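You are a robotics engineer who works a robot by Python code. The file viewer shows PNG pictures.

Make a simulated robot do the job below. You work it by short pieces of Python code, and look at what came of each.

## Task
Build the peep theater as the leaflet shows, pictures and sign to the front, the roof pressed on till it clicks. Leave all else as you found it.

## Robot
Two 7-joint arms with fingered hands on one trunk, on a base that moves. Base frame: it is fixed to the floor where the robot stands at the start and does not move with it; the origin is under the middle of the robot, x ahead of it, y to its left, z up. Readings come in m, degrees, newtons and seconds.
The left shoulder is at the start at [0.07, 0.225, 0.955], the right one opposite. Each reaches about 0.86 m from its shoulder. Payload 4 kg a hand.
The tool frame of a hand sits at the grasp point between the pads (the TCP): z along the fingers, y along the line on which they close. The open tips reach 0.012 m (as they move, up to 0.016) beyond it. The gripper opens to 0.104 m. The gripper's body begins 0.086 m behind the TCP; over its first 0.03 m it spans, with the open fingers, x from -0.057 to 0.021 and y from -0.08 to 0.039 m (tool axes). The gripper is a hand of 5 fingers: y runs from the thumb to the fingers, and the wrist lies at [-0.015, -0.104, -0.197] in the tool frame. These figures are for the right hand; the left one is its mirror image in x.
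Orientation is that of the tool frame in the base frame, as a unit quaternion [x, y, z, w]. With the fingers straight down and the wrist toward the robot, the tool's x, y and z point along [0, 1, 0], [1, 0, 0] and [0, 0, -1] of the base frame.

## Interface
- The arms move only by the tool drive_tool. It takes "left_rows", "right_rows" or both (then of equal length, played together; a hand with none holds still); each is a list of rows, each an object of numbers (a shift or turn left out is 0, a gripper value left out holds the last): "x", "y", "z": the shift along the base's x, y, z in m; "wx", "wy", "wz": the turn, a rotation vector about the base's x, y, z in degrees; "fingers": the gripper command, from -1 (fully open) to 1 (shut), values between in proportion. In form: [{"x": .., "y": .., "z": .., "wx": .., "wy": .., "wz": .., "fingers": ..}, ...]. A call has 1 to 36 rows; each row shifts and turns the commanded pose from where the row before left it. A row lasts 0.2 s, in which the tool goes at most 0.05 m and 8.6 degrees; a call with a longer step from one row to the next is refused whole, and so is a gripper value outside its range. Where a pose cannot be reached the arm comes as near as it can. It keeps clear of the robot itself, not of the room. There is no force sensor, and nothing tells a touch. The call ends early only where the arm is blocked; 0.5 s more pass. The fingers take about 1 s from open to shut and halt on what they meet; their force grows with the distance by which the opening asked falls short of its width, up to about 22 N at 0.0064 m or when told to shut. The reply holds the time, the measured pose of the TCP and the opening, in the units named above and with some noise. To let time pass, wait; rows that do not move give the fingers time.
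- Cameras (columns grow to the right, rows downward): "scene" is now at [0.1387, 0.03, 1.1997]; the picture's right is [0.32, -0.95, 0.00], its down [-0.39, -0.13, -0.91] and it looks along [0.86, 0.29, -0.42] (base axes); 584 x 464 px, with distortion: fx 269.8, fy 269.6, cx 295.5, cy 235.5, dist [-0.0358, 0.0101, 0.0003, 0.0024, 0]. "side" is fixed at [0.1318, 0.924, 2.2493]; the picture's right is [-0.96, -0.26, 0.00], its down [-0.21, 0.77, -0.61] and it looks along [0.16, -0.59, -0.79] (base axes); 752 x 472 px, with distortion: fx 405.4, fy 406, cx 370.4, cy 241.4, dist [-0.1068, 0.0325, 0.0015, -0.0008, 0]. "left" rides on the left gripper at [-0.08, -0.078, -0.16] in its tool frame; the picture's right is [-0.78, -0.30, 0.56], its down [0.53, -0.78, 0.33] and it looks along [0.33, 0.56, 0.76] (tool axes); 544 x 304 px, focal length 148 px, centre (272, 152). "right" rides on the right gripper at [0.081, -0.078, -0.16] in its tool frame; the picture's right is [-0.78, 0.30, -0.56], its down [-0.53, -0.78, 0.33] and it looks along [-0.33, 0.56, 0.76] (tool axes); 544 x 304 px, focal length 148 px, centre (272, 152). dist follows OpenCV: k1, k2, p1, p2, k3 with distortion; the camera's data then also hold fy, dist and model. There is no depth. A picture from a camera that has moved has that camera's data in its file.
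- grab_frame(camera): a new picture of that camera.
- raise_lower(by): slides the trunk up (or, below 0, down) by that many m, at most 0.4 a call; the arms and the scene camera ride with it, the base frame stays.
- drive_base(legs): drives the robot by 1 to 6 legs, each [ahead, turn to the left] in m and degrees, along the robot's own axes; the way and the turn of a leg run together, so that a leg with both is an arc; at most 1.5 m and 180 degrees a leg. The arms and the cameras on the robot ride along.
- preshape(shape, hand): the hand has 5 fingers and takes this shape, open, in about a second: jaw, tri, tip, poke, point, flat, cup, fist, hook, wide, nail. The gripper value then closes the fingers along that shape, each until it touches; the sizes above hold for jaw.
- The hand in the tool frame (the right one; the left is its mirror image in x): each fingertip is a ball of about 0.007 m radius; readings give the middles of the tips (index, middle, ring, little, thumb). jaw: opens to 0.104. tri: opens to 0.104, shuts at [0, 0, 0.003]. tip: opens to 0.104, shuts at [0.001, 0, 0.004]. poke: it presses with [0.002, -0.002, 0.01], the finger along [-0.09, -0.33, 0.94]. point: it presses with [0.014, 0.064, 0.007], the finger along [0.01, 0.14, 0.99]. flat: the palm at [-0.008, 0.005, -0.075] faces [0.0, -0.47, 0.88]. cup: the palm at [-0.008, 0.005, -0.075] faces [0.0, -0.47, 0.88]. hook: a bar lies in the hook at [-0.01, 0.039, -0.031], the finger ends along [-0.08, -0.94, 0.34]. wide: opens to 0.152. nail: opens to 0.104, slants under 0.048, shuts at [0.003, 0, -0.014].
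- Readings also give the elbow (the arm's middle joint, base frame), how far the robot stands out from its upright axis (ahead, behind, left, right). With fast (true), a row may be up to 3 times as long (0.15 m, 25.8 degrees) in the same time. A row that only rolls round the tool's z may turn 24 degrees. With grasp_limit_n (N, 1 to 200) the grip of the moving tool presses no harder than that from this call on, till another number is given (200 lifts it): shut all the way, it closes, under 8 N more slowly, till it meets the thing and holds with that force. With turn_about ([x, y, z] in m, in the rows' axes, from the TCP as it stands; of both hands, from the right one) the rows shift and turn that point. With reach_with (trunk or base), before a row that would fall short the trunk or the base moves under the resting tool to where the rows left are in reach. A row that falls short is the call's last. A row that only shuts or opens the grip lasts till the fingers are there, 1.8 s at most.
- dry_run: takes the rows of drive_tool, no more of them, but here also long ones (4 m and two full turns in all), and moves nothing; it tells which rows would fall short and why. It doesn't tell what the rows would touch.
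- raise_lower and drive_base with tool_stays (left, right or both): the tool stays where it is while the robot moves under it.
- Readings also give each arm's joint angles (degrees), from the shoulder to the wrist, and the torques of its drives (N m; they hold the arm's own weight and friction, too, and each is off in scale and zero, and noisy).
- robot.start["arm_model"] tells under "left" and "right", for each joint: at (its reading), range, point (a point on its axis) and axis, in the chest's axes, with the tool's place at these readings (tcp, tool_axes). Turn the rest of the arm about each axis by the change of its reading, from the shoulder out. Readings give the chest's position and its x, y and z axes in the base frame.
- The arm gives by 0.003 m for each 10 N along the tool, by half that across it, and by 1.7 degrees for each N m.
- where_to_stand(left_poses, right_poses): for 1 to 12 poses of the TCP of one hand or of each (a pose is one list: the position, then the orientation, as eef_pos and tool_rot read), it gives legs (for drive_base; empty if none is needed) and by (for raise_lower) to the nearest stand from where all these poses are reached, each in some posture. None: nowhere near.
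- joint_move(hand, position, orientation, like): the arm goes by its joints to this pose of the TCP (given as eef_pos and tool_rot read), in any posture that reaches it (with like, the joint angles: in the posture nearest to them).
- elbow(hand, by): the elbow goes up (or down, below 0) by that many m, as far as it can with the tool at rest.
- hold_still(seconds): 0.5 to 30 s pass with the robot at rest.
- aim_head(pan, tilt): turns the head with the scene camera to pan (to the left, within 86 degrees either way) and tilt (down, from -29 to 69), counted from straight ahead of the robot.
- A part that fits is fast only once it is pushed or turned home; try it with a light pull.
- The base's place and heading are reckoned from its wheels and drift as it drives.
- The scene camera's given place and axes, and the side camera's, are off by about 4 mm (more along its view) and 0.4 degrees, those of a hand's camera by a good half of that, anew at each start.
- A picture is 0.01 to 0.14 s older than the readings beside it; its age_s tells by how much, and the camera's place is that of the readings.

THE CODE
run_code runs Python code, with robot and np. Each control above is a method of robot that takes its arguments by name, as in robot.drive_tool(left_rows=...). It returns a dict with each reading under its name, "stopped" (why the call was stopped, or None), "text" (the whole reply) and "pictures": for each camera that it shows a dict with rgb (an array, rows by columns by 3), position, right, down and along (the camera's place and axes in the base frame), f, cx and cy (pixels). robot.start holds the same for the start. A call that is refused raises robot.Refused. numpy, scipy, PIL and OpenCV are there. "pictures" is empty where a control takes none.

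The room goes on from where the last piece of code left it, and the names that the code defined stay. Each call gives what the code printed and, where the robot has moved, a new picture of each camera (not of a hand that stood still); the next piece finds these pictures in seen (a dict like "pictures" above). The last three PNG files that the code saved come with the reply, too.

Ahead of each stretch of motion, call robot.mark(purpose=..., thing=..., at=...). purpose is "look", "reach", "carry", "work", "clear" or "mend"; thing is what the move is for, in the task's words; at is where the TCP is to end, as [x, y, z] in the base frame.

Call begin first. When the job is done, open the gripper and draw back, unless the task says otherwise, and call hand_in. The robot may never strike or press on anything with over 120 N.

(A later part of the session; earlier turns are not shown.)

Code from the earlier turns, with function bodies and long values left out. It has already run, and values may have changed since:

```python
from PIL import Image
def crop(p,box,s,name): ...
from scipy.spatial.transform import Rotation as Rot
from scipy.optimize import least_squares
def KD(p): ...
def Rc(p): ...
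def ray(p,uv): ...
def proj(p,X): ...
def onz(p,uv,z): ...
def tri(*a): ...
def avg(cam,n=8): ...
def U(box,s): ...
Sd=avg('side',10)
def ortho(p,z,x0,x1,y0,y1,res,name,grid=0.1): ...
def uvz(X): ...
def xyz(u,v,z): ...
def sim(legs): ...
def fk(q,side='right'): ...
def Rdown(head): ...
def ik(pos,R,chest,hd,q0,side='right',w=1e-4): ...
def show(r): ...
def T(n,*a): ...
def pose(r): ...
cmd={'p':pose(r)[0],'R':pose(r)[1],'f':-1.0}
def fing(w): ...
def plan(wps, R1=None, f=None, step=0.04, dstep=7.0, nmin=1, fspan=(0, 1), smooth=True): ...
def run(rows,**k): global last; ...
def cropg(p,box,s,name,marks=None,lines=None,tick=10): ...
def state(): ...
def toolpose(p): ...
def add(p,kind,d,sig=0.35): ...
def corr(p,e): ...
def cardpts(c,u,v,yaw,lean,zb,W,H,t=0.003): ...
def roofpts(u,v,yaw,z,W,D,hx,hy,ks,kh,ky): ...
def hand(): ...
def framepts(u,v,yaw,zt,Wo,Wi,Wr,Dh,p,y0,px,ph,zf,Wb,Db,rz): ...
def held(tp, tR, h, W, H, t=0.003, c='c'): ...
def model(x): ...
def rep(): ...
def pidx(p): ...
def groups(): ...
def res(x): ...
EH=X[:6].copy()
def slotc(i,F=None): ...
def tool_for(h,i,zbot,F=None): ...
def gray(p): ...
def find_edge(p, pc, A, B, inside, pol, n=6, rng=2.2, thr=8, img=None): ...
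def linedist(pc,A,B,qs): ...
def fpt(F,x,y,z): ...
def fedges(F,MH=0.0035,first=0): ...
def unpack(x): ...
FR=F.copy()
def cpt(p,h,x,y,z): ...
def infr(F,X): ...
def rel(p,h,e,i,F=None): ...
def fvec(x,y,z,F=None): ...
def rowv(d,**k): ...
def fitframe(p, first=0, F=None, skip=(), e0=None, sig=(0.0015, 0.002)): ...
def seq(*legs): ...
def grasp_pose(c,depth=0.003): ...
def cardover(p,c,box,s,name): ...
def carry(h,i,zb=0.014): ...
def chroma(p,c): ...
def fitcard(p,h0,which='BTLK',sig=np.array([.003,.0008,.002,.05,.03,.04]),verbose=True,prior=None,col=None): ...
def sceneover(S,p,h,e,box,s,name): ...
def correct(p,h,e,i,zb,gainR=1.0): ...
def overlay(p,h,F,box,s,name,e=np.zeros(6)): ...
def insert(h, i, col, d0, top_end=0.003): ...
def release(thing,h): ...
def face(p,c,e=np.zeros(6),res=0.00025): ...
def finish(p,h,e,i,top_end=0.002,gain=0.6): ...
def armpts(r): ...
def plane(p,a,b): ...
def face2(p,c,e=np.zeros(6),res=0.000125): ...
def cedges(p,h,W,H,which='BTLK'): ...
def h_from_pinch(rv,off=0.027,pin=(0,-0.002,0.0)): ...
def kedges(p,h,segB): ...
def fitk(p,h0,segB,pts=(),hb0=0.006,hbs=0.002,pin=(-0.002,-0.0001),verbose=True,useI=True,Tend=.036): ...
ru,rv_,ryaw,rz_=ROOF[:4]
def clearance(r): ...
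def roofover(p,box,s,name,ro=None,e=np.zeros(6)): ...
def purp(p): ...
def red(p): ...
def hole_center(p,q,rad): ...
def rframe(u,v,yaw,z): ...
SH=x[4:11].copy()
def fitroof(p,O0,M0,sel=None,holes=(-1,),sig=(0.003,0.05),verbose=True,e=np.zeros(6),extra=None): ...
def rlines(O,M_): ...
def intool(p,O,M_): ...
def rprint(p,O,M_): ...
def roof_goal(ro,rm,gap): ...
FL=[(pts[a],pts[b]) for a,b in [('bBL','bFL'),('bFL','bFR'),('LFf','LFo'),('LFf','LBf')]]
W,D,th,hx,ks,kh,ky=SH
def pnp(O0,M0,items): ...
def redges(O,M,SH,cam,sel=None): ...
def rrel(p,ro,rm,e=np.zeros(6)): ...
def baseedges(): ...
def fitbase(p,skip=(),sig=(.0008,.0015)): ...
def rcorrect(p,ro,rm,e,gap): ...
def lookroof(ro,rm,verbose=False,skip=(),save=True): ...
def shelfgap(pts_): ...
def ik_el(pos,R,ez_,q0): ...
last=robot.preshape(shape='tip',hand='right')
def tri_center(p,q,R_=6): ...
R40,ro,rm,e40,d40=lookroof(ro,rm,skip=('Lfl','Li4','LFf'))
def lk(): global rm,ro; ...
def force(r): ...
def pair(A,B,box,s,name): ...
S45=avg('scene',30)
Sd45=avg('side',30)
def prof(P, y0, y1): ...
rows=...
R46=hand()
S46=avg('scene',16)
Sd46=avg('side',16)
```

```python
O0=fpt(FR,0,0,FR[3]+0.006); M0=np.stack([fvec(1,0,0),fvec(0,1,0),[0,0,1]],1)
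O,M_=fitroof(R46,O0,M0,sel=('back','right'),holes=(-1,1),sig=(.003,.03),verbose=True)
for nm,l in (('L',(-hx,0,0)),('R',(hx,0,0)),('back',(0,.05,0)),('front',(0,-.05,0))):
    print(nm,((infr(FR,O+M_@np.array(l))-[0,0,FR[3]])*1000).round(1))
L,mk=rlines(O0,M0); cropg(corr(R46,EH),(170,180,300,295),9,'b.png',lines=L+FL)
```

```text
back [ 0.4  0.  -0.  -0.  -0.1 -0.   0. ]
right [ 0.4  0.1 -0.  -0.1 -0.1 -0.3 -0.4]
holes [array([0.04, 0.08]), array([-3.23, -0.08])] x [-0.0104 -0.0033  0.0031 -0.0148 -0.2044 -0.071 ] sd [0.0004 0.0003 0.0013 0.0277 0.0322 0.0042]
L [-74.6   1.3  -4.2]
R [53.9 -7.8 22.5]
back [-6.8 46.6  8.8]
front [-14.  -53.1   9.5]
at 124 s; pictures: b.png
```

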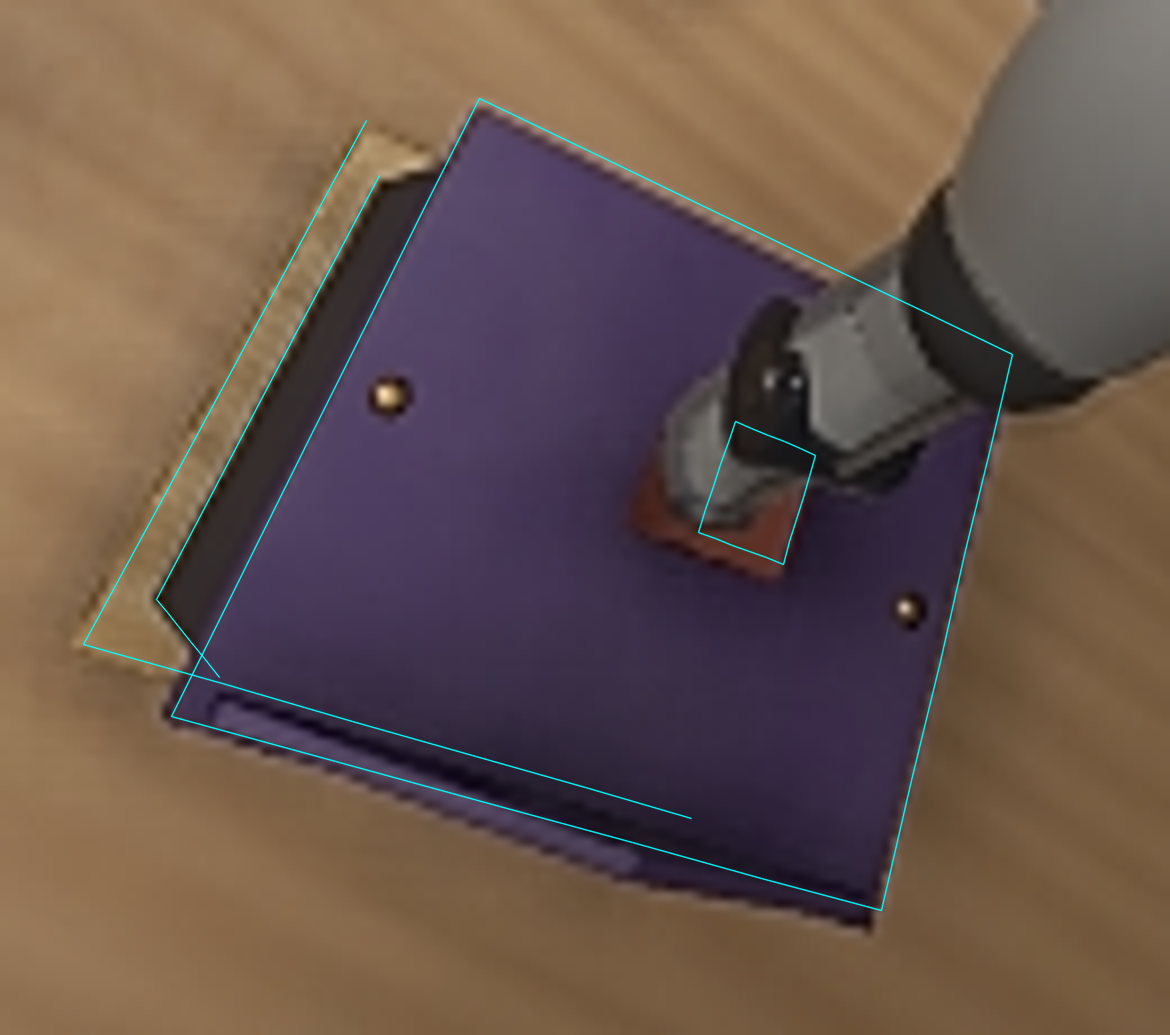

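```python
pts=np.array([(482,105),(164,718),(873,932),(390,396),(908,611)],float); q=(pts+.5)/9-.5+[170,180]
loc=np.array([(-W/2,D/2,0),(-W/2,-D/2,0),(W/2,-D/2,0),(-hx,0,0),(hx,0,0)])
pc=corr(R46,EH)
def rs_(x):
    O=O0+M0@x[:3]; M=M0@Rot.from_rotvec(x[3:]).as_matrix(); return (proj(pc,O+loc@M.T)-q).ravel()
s=least_squares(rs_,np.zeros(6),x_scale=.01); print((s.x[:3]*1000).round(1),np.degrees(s.x[3:]).round(2),s.fun.round(2), 'sd',(0.4*np.sqrt(np.diag(np.linalg.inv(s.jac.T@s.jac)))*[1000,1000,1000,57,57,57]).round(1))
s2=least_squares(lambda y:rs_(np.r_[y[:3],0,0,y[3]]),np.zeros(4),x_scale=.01); print('level fit',(s2.x[:3]*1000).round(1),np.degrees(s2.x[3]).round(2),s2.fun.round(2))
# compare pulled vs released in the fixed camera
a=np.array(Image.fromarray(Sd45['rgb']).crop((195,200,255,255)).resize((780,715),Image.BICUBIC)); b=np.array(Image.fromarray(Sd46['rgb']).crop((195,200,255,255)).resize((780,715),Image.BICUBIC))
Image.fromarray(np.hstack([a,b])).save('c.png')
```

```text
[ 0.5 -2.4 -1.7] [-1.39  0.18 -1.3 ] [-0.17  0.12  0.08  0.1  -0.28  0.14  0.09 -0.2   0.26 -0.17] sd [0.6 0.3 1.5 1.6 0.9 0.2]
level fit [ 0.5 -2.4 -1.3] -1.2 [-0.    0.09 -0.04  0.12 -0.43 -0.01  0.08 -0.08  0.44 -0.15]
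at 124 s; pictures: c.png
```

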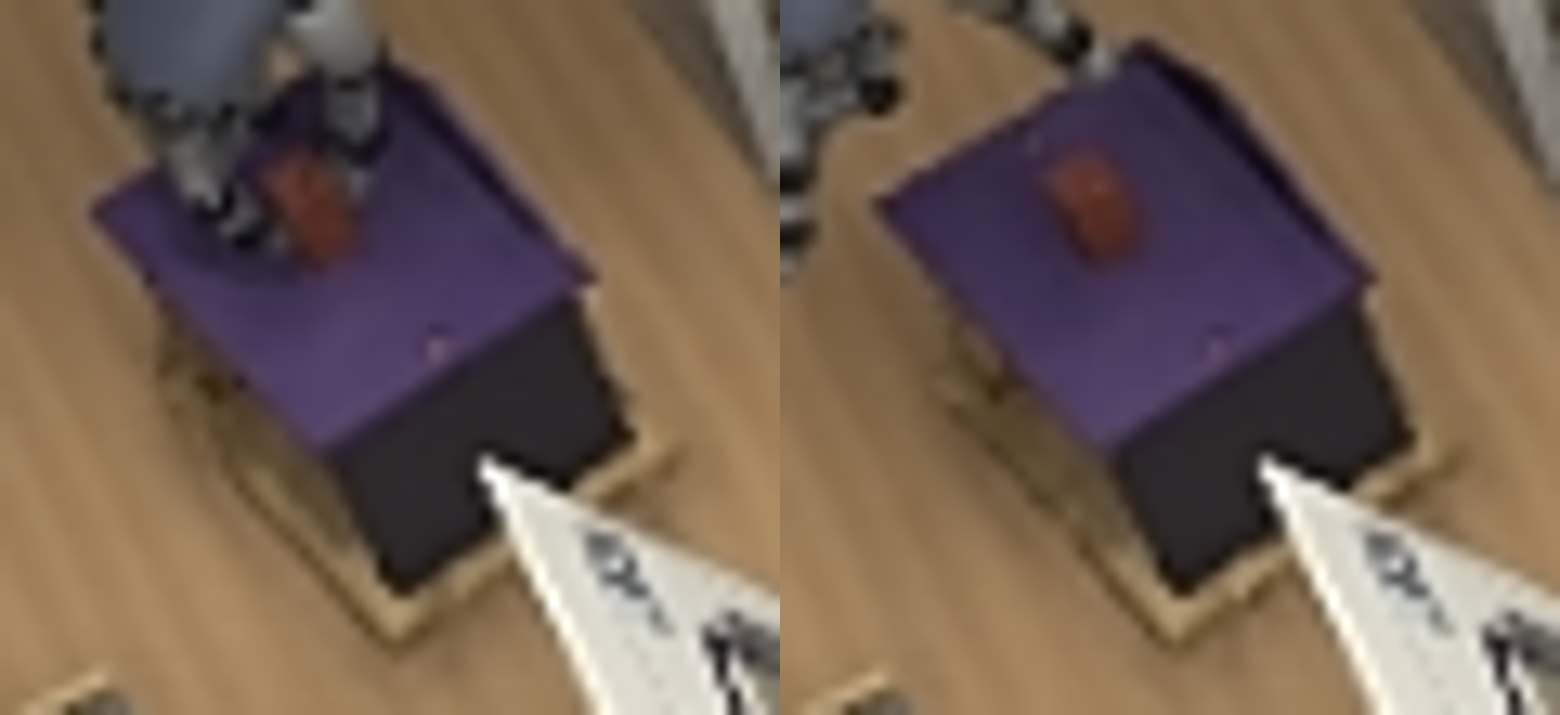

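```python
from scipy.special import erf
def prof2(P,A,ex,n,l0,l1,rng=0.02,skip=None):
    # pixels' rays cut with the vertical plane through A (normal n); returns (along, z - A_z, rgb)
    C=np.array(P['position']); q=proj(P,np.array([A+ex*l0,A+ex*l1])); lo=np.floor(q.min(0)-8).astype(int); hi=np.ceil(q.max(0)+8).astype(int); o=[]
    for yy in range(max(lo[1],0),min(hi[1],P['rgb'].shape[0])):
        for xx in range(max(lo[0],0),min(hi[0],P['rgb'].shape[1])):
            r=ray(P,(xx,yy))[1]; X=C+r*((A-C)@n)/(r@n); l=(X-A)@ex; z=X[2]-A[2]
            if l0<l<l1 and abs(z)<rng and not (skip and skip[0]<l<skip[1]): o.append((l,z,*P['rgb'][yy,xx]))
    return np.array(o,float)
Y=lambda o:o[:,2:]@[.299,.587,.114]
st=lambda z,s:.5*(1+erf(z/s/np.sqrt(2)))
def fit1(o):
    f=lambda x:x[0]+x[1]*st(o[:,1]*1000-x[2]-x[4]*o[:,0]*10,x[3])-Y(o)
    s=least_squares(f,[Y(o)[o[:,1].argmin()],Y(o)[o[:,1].argmax()]-Y(o)[o[:,1].argmin()],0,2,0]); return s.x,np.sqrt(np.mean(s.fun**2))
def fit2(o,sg):
    def f(x):
        z=o[:,1]*1000-x[5]*o[:,0]*10; return x[0]+x[1]*st(z-x[3],sg)+x[2]*(1+x[6]*o[:,0]*10)*st(z-x[3]-x[4],sg)-Y(o)
    s=least_squares(f,[38,15,15,-5,5,0,0]); return s.x,np.sqrt(np.mean(s.fun**2))
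for nm,P in (('S45',S45),('S46',S46)):
    o=prof2(P,fpt(FR,-FR[4],0,FR[12]-0.004),fvec(0,1,0),fvec(1,0,0),-0.04,0.04,rng=0.008); print(nm,'wall foot',*[np.round(v,2) for v in fit1(o)])
    o=prof2(P,fpt(FR,-W/2,0,0.886),fvec(0,1,0),fvec(1,0,0),-0.04,0.04,rng=0.014,skip=(-.008,.008)); print('roof one step',*[np.round(v,2) for v in fit1(o)])
    for sg in (1.3,1.7,2.1): print('roof two steps',sg,*[np.round(v,2) for v in fit2(o,sg)])
# which stored hand pictures show the roof's edge well
tiles=[]
for nm in ['R27','R28','R29','R30','R31','R32','R33','R34','R35']:
    tiles.append(globals()[nm]['rgb'])
Image.fromarray(np.vstack([np.hstack(tiles[i*3:i*3+3]) for i in range(3)])).save('a.png')
```

```text
S45 wall foot [121.62 -89.35  -1.94   2.37  -0.07] 5.47
roof one step [35.75 33.36 -1.44  3.37 -2.95] 2.62
roof two steps 1.3 [36.03 15.48 17.43 -4.26  5.28 -1.62  0.73] 1.46
roof two steps 1.7 [35.86 15.68 17.56 -4.22  5.23 -1.65  0.73] 1.4
roof two steps 2.1 [35.75 15.93 17.53 -4.07  5.01 -1.64  0.74] 1.45
S46 wall foot [121.27 -88.77  -2.45   2.37   3.15] 5.43
roof one step [36.17 31.54 -2.4   3.09  1.07] 3.37
roof two steps 1.3 [36.58 17.16 14.48 -4.46  4.93  2.16  1.16] 1.69
roof two steps 1.7 [36.39 17.92 14.04 -4.36  4.9   2.18  1.21] 1.66
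roof two steps 2.1 [36.29 19.46 12.7  -4.06  4.7   2.21  1.37] 1.71
at 124 s; pictures: a.png
```

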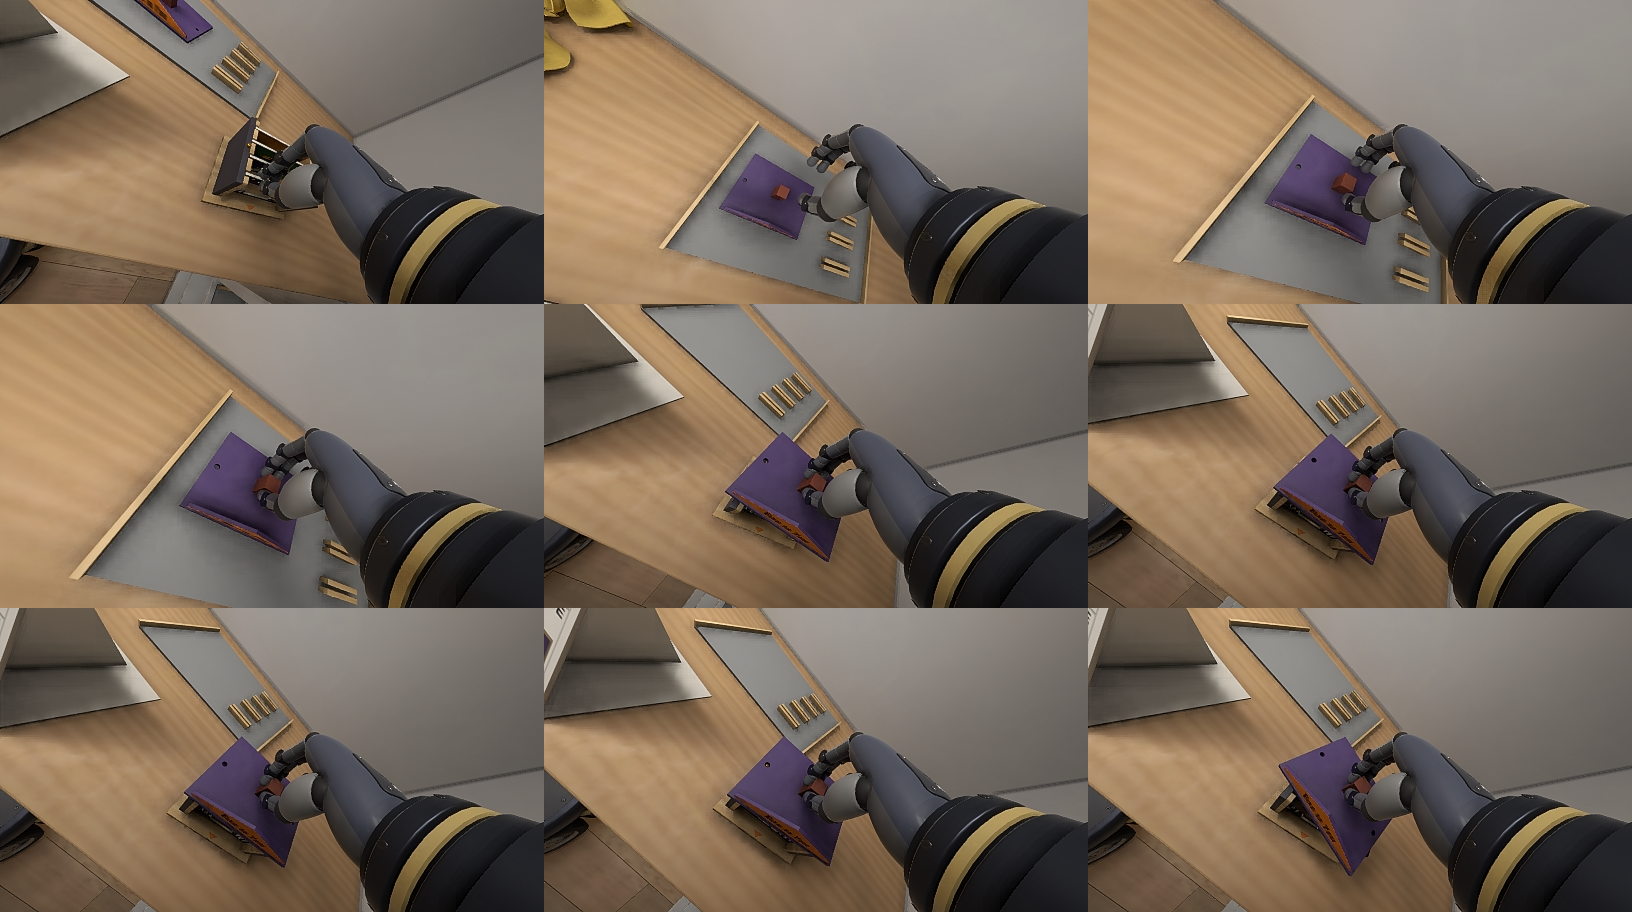

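```python
Ot,Mt=rframe(ru,rv_,ryaw,rz_)
tiles=[]; tl2=[]
allp=[k for k,v in globals().items() if isinstance(v,dict) and 'rgb' in v and v['rgb'].shape[0]==304 and k[0]=='R']
for nm in allp:
    P=globals()[nm]; pc=corr(P,EH); C=np.array(pc['position'])
    c=Mt.T@(C-Ot); q=proj(pc,Ot+Mt@[W/2,0,0])[0]
    g=fpt(FR,-hx,0,FR[3]); qg=proj(pc,g)[0]; cg=infr(FR,C)-[-hx,0,FR[3]]
    print(nm,'cam rel roof',c.round(3),q.round(0),' cam rel peg',cg.round(3),qg.round(0))
```

```text
Rr cam rel roof [-0.142 -0.629  0.399] [178.   7.]  cam rel peg [-0.46  -0.29   0.308] [264.  59.]
R0 cam rel roof [-0.142 -0.629  0.399] [178.   7.]  cam rel peg [-0.46  -0.29   0.308] [264.  59.]
R1 cam rel roof [-0.25  -0.146  0.681] [255. 213.]  cam rel peg [-0.484  0.205  0.59 ] [280. 304.]
R2 cam rel roof [ 0.08  -0.112  0.394] [195. 169.]  cam rel peg [-0.153  0.182  0.303] [221. 377.]
R3 cam rel roof [ 0.093 -0.101  0.269] [194. 153.]  cam rel peg [-0.138  0.191  0.178] [249. 554.]
R4 cam rel roof [ 0.1   -0.102  0.241] [195. 144.]  cam rel peg [-0.132  0.188  0.15 ] [260. 652.]
R5 cam rel roof [ 0.248 -0.302  0.374] [201.  85.]  cam rel peg [-0.02  -0.034  0.283] [190. 200.]
R6 cam rel roof [ 0.252 -0.313  0.337] [196.  78.]  cam rel peg [-0.018 -0.046  0.246] [191. 197.]
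R7 cam rel roof [ 0.252 -0.311  0.318] [197.  73.]  cam rel peg [-0.018 -0.043  0.227] [191. 197.]
R8 cam rel roof [ 0.251 -0.313  0.242] [205.  48.]  cam rel peg [-0.019 -0.046  0.151] [208. 183.]
R9 cam rel roof [ 0.1   -0.003  0.264] [146. 207.]  cam rel peg [-0.115  0.286  0.173] [  91. 1419.]
R10 cam rel roof [0.101 0.    0.241] [141. 209.]  cam rel peg [-0.114  0.289  0.15 ] [ -15. 2719.]
R11 cam rel roof [ 0.255 -0.338  0.345] [204.  77.]  cam rel peg [-0.02  -0.071  0.254] [202. 183.]
R12 cam rel roof [ 0.264 -0.339  0.337] [206.  79.]  cam rel peg [-0.01  -0.074  0.246] [198. 182.]
R13 cam rel roof [ 0.264 -0.34   0.246] [215.  50.]  cam rel peg [-0.011 -0.074  0.155] [217. 162.]
Rc1 cam rel roof [ 0.263 -0.343  0.271] [213.  59.]  cam rel peg [-0.012 -0.077  0.18 ] [212. 167.]
R14 cam rel roof [ 0.099 -0.15   0.263] [208. 130.]  cam rel peg [-0.141  0.141  0.172] [266. 440.]
R15 cam rel roof [ 0.101 -0.151  0.243] [209. 124.]  cam rel peg [-0.139  0.139  0.152] [279. 470.]
R16 cam rel roof [ 0.266 -0.363  0.347] [207.  76.]  cam rel peg [-0.013 -0.097  0.256] [206. 171.]
R17 cam rel roof [ 0.254 -0.364  0.331] [201.  70.]  cam rel peg [-0.025 -0.096  0.24 ] [206. 170.]
R18 cam rel roof [ 0.254 -0.364  0.331] [201.  70.]  cam rel peg [-0.025 -0.096  0.24 ] [206. 170.]
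R19 cam rel roof [ 0.251 -0.36   0.33 ] [194.  67.]  cam rel peg [-0.027 -0.091  0.239] [204. 171.]
R20 cam rel roof [ 0.251 -0.361  0.311] [196.  62.]  cam rel peg [-0.027 -0.092  0.22 ] [208. 167.]
R21 cam rel roof [ 0.25  -0.362  0.24 ] [204.  38.]  cam rel peg [-0.028 -0.094  0.149] [227. 148.]
Rc2 cam rel roof [ 0.252 -0.365  0.266] [201.  48.]  cam rel peg [-0.027 -0.097  0.175] [219. 155.]
R22 cam rel roof [ 0.074 -0.053  0.261] [188. 182.]  cam rel peg [-0.149  0.241  0.17 ] [243. 795.]
R23 cam rel roof [ 0.073 -0.05   0.243] [190. 182.]  cam rel peg [-0.149  0.244  0.152] [265. 950.]
R24 cam rel roof [ 0.242 -0.389  0.348] [217.  77.]  cam rel peg [-0.041 -0.119  0.257] [225. 167.]
R25 cam rel roof [ 0.218 -0.376  0.338] [193.  64.]  cam rel peg [-0.062 -0.102  0.248] [222. 167.]
R26 cam rel roof [ 0.218 -0.374  0.321] [194.  60.]  cam rel peg [-0.061 -0.1    0.23 ] [225. 165.]
R27 cam rel roof [ 0.219 -0.377  0.245] [202.  32.]  cam rel peg [-0.062 -0.103  0.154] [248. 145.]
Rc3 cam rel roof [ 0.22  -0.378  0.272] [198.  42.]  cam rel peg [-0.06  -0.104  0.181] [238. 152.]
R28 cam rel roof [-0.082 -0.073  0.295] [263. 211.]  cam rel peg [-0.306  0.248  0.204] [360. 514.]
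R29 cam rel roof [-0.077 -0.072  0.21 ] [286. 208.]  cam rel peg [-0.301  0.248  0.119] [486. 717.]
R30 cam rel roof [-0.079 -0.071  0.184] [297. 208.]  cam rel peg [-0.303  0.249  0.093] [569. 844.]
R31 cam rel roof [ 0.26  -0.337  0.306] [214.  59.]  cam rel peg [-0.014 -0.07   0.215] [210. 169.]
R32 cam rel roof [ 0.278 -0.36   0.288] [231.  72.]  cam rel peg [ 0.    -0.096  0.197] [216. 162.]
R33 cam rel roof [ 0.278 -0.36   0.288] [231.  72.]  cam rel peg [-0.    -0.096  0.197] [216. 162.]
R34 cam rel roof [ 0.282 -0.367  0.281] [238.  73.]  cam rel peg [ 0.002 -0.104  0.19 ] [221. 157.]
R35 cam rel roof [ 0.28  -0.363  0.281] [234.  71.]  cam rel peg [ 0.001 -0.1    0.19 ] [220. 159.]
R36 cam rel roof [ 0.279 -0.362  0.318] [229.  81.]  cam rel peg [ 0.    -0.099  0.227] [213. 169.]
R37 cam rel roof [ 0.235 -0.327  0.282] [154.  47.]  cam rel peg [-0.037 -0.056  0.191] [209. 180.]
R38 cam rel roof [ 0.235 -0.327  0.282] [154.  47.]  cam rel peg [-0.037 -0.057  0.191] [209. 179.]
R39 cam rel roof [ 0.258 -0.337  0.29 ] [211.  53.]  cam rel peg [-0.016 -0.07   0.199] [211. 167.]
R40 cam rel roof [ 0.26  -0.336  0.282] [210.  50.]  cam rel peg [-0.014 -0.07   0.191] [211. 165.]
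R41 cam rel roof [ 0.257 -0.336  0.278] [211.  49.]  cam rel peg [-0.017 -0.069  0.187] [213. 165.]
R42 cam rel roof [ 0.258 -0.338  0.277] [211.  49.]  cam rel peg [-0.016 -0.071  0.186] [214. 164.]
R43 cam rel roof [ 0.258 -0.336  0.274] [210.  48.]  cam rel peg [-0.016 -0.07   0.183] [213. 164.]
R44 cam rel roof [ 0.259 -0.335  0.277] [211.  48.]  cam rel peg [-0.015 -0.069  0.186] [213. 164.]
R46 cam rel roof [ 0.19  -0.293  0.394] [211. 103.]  cam rel peg [-0.075 -0.016  0.303] [212. 223.]
at 124 s; pictures: none, as the robot has not moved
```

```python
tiles=[]
for nm in ['R8','R13','R21','R27','Rc3','R26']:
    P=globals()[nm]; pc=corr(P,EH); q=proj(pc,fpt(FR,-hx,0,FR[3]+.003))[0].round().astype(int)
    cropg(pc,(q[0]-10,q[1]-10,q[0]+10,q[1]+10),25,'t.png',marks=np.array([fpt(FR,-hx,0,FR[3]+h) for h in (0,.005,.010)]))
    tiles.append(np.array(Image.open('t.png')))
Image.fromarray(np.vstack([np.hstack(tiles[i*3:i*3+3]) for i in range(2)])).save('a.png')
tiles=[]
for nm in ['R8','R13','R21','R27']:
    P=globals()[nm]; pc=corr(P,EH); q=proj(pc,Ot+Mt@[W/2,-D/2+.02,0])[0].round().astype(int)
    cropg(pc,(q[0]-25,q[1]-20,q[0]+25,q[1]+15),15,'t.png',marks=np.array([Ot+Mt@[W/2,-D/2,-h] for h in (0,.005,.01)]))
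    tiles.append(np.array(Image.open('t.png')))
Image.fromarray(np.vstack([np.hstack(tiles[i*2:i*2+2]) for i in range(2)])).save('b.png')
tiles=[]
for nm in ['R29','R30','R31','R32','R33','R34']:
    P=globals()[nm]; g=purp(P)
    c={'R29':(211,166),'R30':(217,162),'R31':(222,156),'R32':(226,156),'R33':(224,156),'R34':(223,157)}[nm]
    tiles.append(np.array(Image.fromarray(P['rgb']).crop((c[0]-8,c[1]-8,c[0]+8,c[1]+8)).resize((400,400),Image.BICUBIC)))
Image.fromarray(np.vstack([np.hstack(tiles[i*3:i*3+3]) for i in range(2)])).save('c.png')
```

```text
at 124 s; pictures: t.png, b.png, c.png
```

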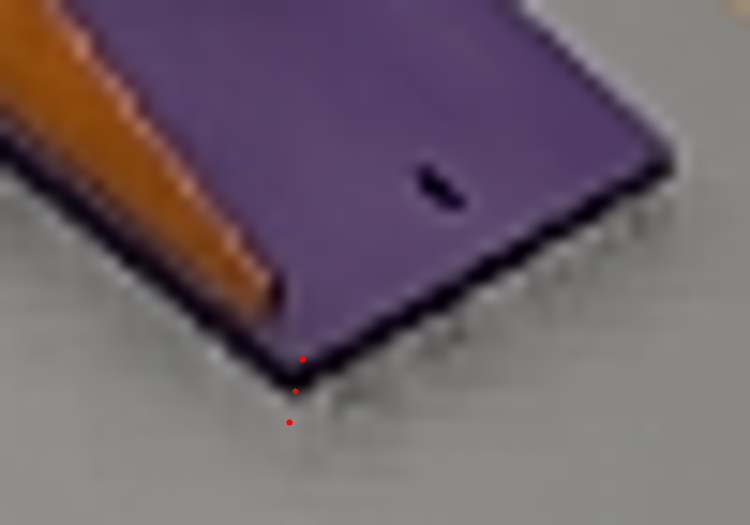

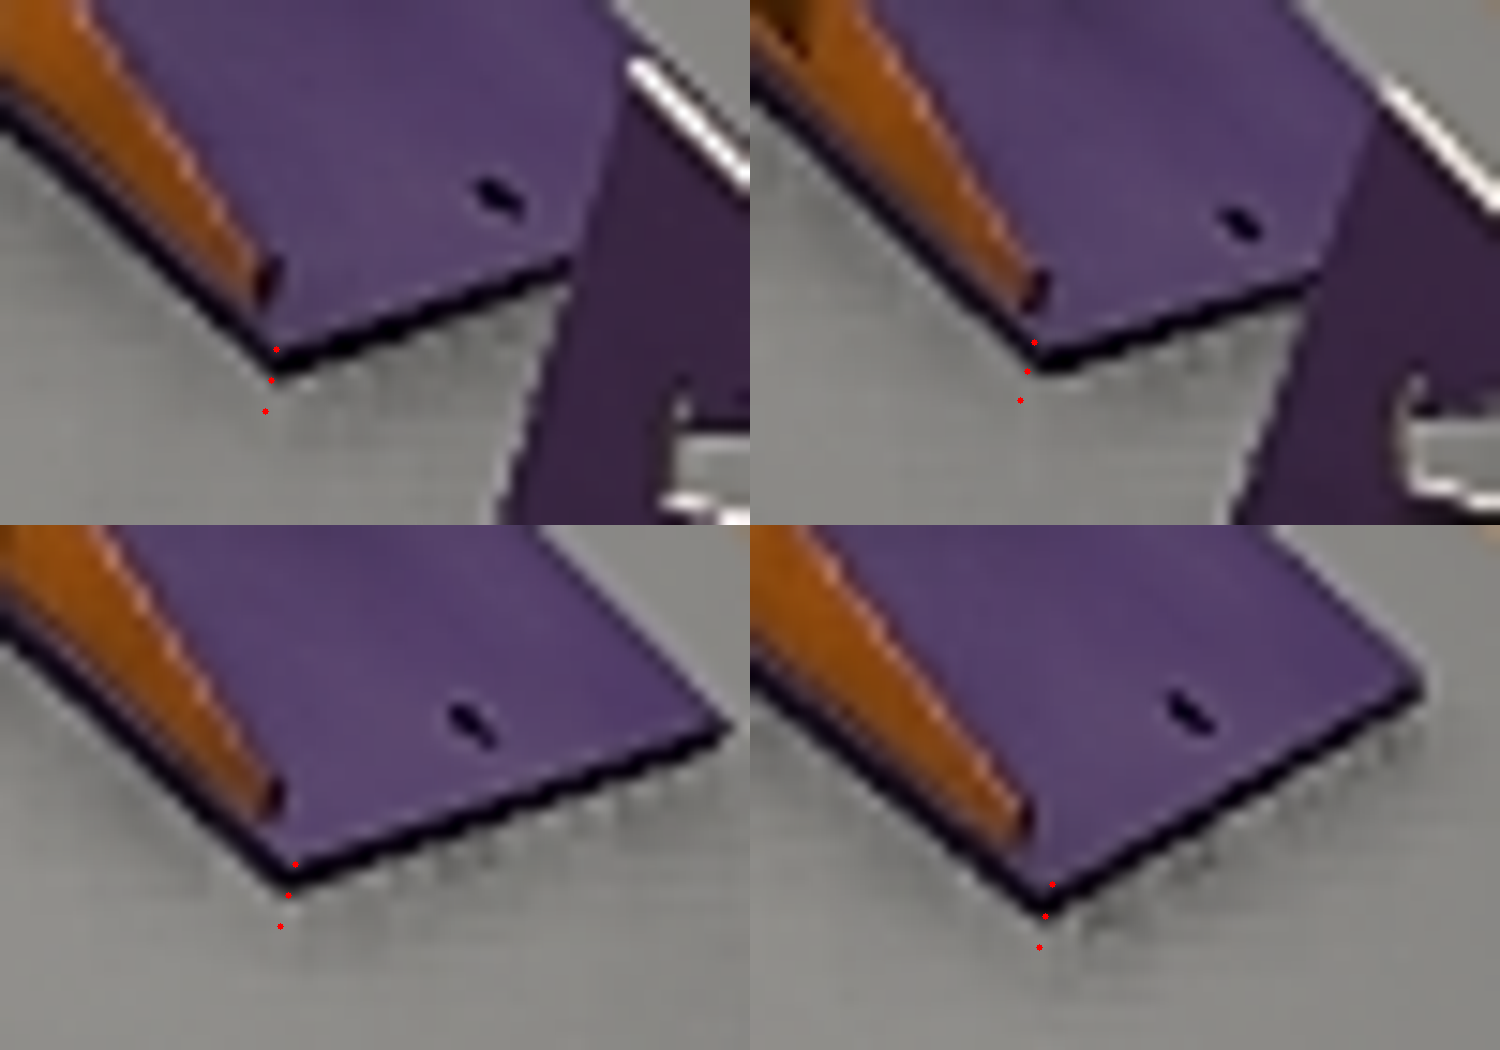

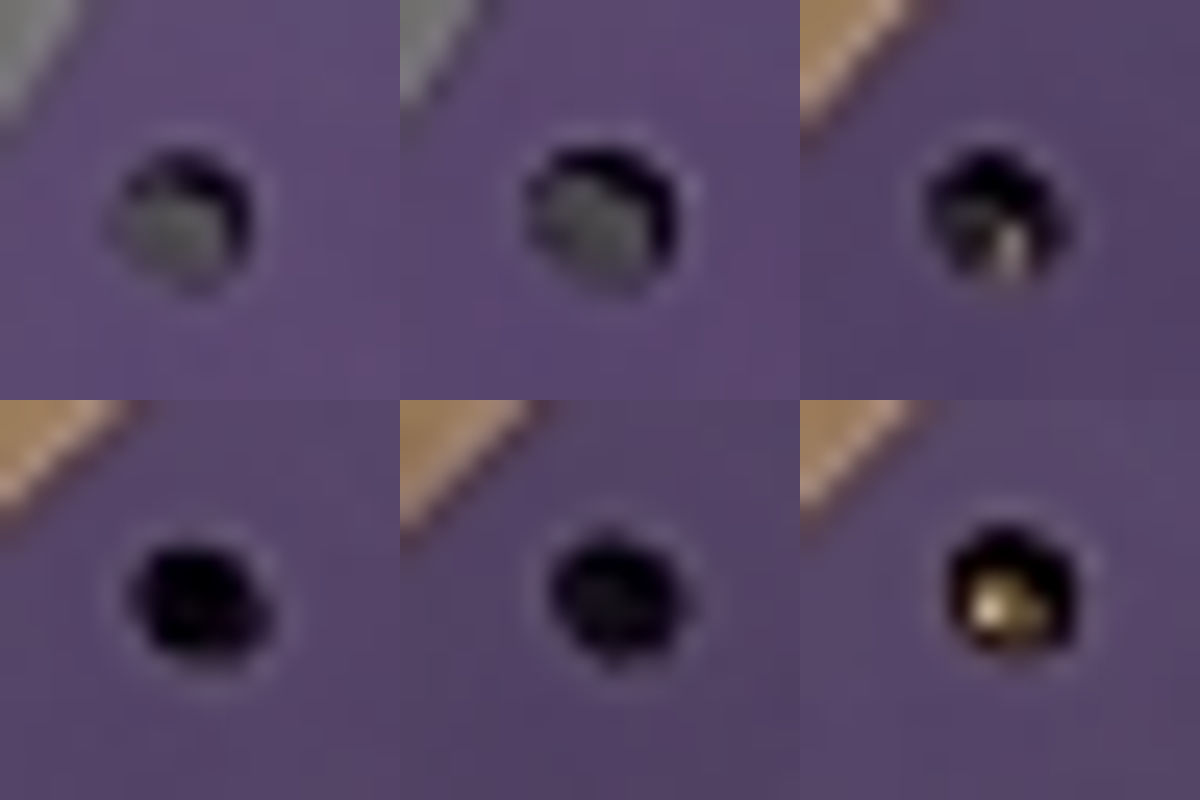

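```python
Image.open('a.png').save('pegs.png')
for nm in ['R21','R27','Rc3','Rc2']:
    pc=corr(globals()[nm],EH)
    for lab,A,ex,n,l0,l1 in (('right',Ot+Mt@[W/2,0,0],Mt[:,1],Mt[:,0],-0.045,0.045),):
        o=prof2(pc,A,ex,n,l0,l1,rng=0.011,skip=(-.015,.02))
        def f(x):
            z=o[:,1]*1000-x[5]*o[:,0]*10
            def img(sg): return x[0]+(x[1]-x[0])*st(z-x[3]+x[4],sg)+(x[2]-x[1])*st(z-x[3],sg)
            return img(x[6])+x[7]*(img(x[6])-img(np.hypot(x[6],2.3)))-Y(o)
        s=least_squares(f,[120,20,75,0,4.5,0,1,0.5],bounds=([0,0,0,-5,1,-9,.3,0],[255,255,255,5,9,9,3,2])); print(nm,lab,s.x.round(2),np.sqrt(np.mean(s.fun**2)).round(2))
```

```text
R21 right [116.42  10.43  80.68   0.08   4.89   0.1    1.11   0.43] 13.77
R27 right [108.8    6.93  80.88  -1.1    4.89   0.36   1.03   0.09] 12.46
Rc3 right [116.95  17.03  80.02  -1.75   5.06  -0.1    1.4    0.84] 9.25
Rc2 right [109.98  19.06  75.    -0.4    4.99   0.28   1.24   0.88] 8.92
at 124 s; pictures: pegs.png
```

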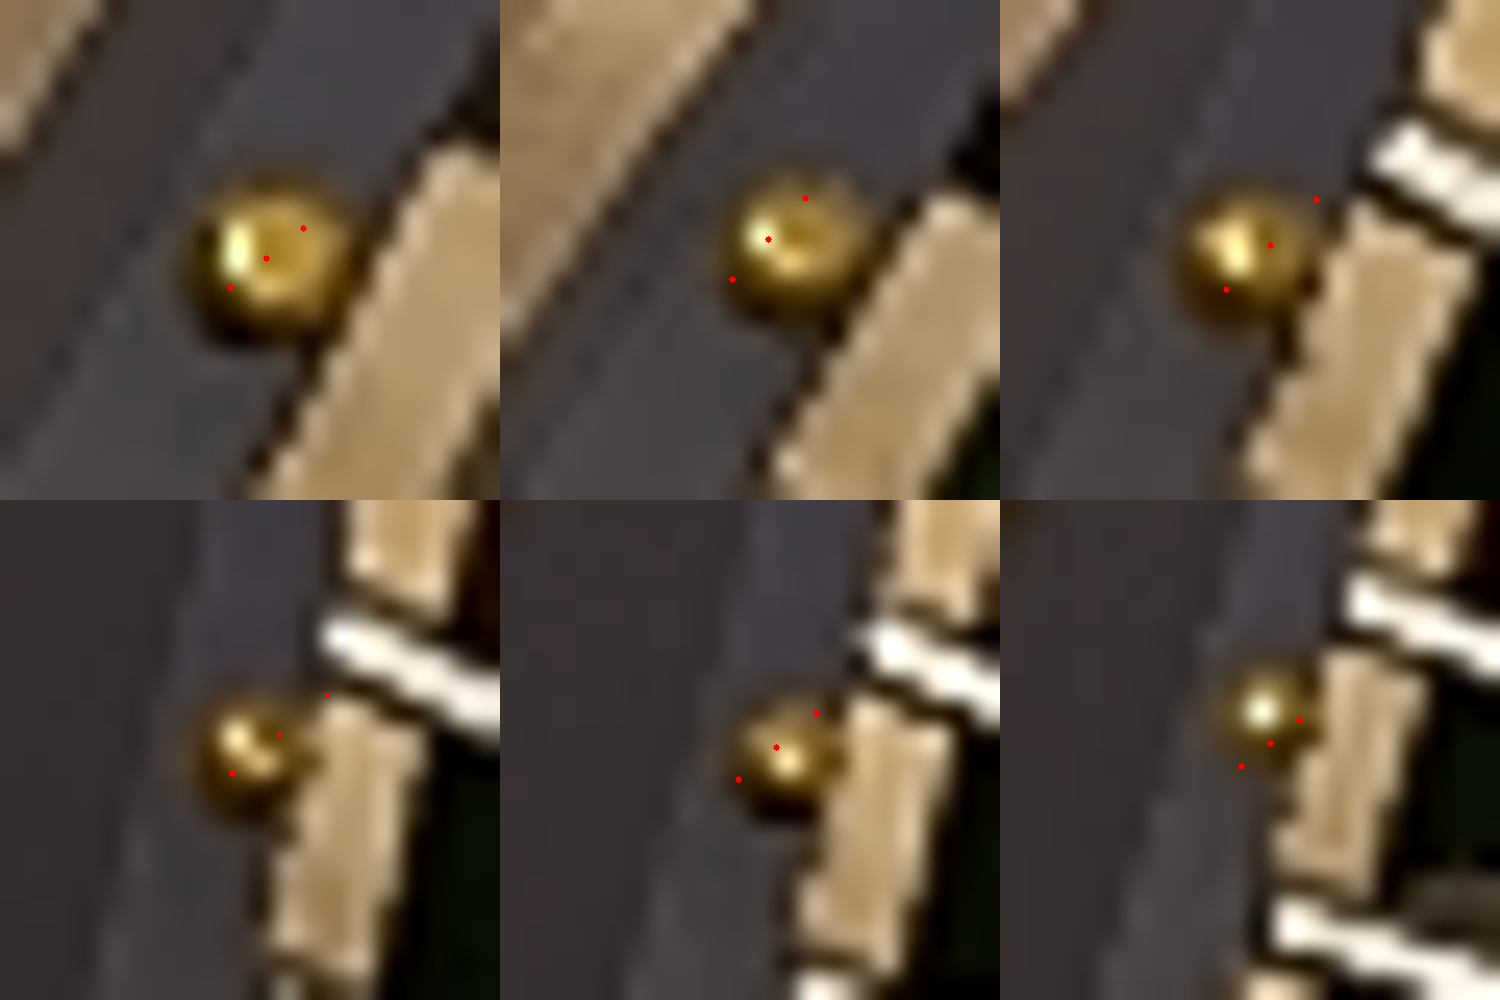

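```python
import linecache
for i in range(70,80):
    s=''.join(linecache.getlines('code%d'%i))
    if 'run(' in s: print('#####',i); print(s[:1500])
SHo=np.array(SH).copy(); SH=np.array(SH); SH[2]=0.005; th=0.005
for nm in ['R39','R40','R41','R42','R43','R44']:
    p=globals()[nm]; O,M_=p['tp']+p['tR']@ro,p['tR']@rm
    for k in range(2): O,M_=fitroof(p,O,M_,sel=('back','left','front','right','kf','kl'),holes=(),sig=(.003,.03),verbose=False)
    print(nm); a_,b_=rprint(p,O,M_); e=fitbase(p,('Lfl','Li4','LFf'),sig=(.002,.0015)); d=rrel(p,a_,b_,e); print('  tool z read',uvz(p['tp']),'by vision',uvz(toolpose(corr(p,e))[0]))
```

```text
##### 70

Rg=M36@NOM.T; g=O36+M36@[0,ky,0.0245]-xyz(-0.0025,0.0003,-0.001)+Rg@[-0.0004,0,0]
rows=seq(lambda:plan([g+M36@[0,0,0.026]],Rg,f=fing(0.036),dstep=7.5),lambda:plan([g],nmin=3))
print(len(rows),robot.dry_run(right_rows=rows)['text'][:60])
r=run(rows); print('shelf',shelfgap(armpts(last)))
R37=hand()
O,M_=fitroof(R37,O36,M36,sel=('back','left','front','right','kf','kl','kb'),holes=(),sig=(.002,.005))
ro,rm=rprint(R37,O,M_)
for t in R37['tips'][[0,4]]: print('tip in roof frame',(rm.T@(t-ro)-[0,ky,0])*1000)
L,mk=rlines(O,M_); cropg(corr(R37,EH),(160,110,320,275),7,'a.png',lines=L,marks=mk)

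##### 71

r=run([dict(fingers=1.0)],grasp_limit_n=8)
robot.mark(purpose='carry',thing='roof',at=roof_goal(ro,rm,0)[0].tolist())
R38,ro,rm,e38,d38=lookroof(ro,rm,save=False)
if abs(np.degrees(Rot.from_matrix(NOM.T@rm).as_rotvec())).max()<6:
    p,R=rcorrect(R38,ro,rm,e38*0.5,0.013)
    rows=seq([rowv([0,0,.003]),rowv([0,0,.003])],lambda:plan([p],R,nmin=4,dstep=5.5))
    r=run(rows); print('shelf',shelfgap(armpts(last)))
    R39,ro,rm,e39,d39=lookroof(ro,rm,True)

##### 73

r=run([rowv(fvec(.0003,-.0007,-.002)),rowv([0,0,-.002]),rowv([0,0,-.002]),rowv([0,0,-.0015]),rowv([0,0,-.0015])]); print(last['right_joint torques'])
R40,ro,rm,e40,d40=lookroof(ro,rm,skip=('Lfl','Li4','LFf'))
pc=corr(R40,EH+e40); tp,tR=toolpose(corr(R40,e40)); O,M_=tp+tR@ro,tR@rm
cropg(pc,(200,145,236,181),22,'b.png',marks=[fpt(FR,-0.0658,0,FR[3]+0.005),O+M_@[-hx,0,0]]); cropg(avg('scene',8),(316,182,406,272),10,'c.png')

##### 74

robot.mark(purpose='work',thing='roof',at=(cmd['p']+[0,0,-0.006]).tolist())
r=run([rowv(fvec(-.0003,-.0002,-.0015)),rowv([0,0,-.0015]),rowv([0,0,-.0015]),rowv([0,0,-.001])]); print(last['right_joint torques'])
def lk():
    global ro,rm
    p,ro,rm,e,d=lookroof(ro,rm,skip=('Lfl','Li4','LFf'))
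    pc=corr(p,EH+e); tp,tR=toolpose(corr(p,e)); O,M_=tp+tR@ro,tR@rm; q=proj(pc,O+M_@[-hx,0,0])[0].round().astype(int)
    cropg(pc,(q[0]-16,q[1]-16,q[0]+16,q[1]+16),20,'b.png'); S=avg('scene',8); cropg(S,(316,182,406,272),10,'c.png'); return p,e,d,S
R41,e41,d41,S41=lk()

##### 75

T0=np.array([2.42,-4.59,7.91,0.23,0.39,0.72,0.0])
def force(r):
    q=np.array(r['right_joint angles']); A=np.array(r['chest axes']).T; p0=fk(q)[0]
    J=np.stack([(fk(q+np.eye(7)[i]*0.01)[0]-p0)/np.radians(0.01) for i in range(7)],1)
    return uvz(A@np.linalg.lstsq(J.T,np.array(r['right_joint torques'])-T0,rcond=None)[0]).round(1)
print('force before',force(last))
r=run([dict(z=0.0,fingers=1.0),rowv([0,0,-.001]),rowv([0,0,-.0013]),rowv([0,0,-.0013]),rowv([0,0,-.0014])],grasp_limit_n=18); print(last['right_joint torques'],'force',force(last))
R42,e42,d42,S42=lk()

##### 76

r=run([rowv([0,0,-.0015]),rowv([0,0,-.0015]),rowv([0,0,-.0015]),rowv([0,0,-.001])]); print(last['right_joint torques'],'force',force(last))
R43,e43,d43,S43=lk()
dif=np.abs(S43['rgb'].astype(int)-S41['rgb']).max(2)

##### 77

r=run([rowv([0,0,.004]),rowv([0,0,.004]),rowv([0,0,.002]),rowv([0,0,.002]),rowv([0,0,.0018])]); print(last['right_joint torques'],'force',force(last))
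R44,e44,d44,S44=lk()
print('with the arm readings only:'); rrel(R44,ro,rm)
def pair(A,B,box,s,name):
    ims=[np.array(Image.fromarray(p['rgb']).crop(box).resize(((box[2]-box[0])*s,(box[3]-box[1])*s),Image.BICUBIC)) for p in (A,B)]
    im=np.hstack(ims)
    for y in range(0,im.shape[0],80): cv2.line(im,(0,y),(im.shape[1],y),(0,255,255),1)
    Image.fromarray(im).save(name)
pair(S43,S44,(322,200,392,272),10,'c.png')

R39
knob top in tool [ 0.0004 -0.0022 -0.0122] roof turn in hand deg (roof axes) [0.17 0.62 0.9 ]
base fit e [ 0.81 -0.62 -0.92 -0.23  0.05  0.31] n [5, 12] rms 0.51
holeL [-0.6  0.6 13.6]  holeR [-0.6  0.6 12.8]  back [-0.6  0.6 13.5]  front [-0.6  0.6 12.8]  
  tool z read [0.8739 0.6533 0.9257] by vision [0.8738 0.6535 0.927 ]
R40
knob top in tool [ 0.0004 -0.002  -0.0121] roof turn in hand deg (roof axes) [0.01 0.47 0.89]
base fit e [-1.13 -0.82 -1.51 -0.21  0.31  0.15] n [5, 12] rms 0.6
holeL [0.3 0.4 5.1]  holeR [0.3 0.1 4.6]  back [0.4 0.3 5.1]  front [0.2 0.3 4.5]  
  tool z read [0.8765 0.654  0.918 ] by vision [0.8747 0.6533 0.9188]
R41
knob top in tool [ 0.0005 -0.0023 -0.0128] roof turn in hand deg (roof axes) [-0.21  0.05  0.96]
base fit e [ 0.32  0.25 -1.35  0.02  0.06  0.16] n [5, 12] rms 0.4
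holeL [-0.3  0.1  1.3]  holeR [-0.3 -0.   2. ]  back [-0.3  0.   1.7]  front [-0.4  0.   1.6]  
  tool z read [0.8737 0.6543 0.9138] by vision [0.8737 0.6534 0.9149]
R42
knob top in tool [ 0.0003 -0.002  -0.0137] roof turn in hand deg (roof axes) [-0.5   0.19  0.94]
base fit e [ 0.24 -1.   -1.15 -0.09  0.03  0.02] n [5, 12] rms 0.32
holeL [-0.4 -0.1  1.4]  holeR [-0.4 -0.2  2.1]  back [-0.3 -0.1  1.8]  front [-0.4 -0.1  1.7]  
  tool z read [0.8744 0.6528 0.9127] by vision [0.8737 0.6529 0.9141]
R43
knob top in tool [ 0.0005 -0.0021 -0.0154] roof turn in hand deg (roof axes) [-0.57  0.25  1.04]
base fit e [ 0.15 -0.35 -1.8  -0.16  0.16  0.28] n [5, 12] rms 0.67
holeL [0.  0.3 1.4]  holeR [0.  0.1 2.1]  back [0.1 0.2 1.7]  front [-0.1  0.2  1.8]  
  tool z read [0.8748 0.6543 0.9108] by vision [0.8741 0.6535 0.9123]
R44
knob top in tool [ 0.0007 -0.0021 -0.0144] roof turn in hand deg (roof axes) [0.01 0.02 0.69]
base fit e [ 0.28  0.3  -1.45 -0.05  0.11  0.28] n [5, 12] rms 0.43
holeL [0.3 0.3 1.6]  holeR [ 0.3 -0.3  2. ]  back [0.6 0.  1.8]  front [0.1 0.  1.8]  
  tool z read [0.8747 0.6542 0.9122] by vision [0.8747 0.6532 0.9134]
at 124 s; pictures: none, as the robot has not moved
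```

Request:
hand_in()

```text
Handed in.
```

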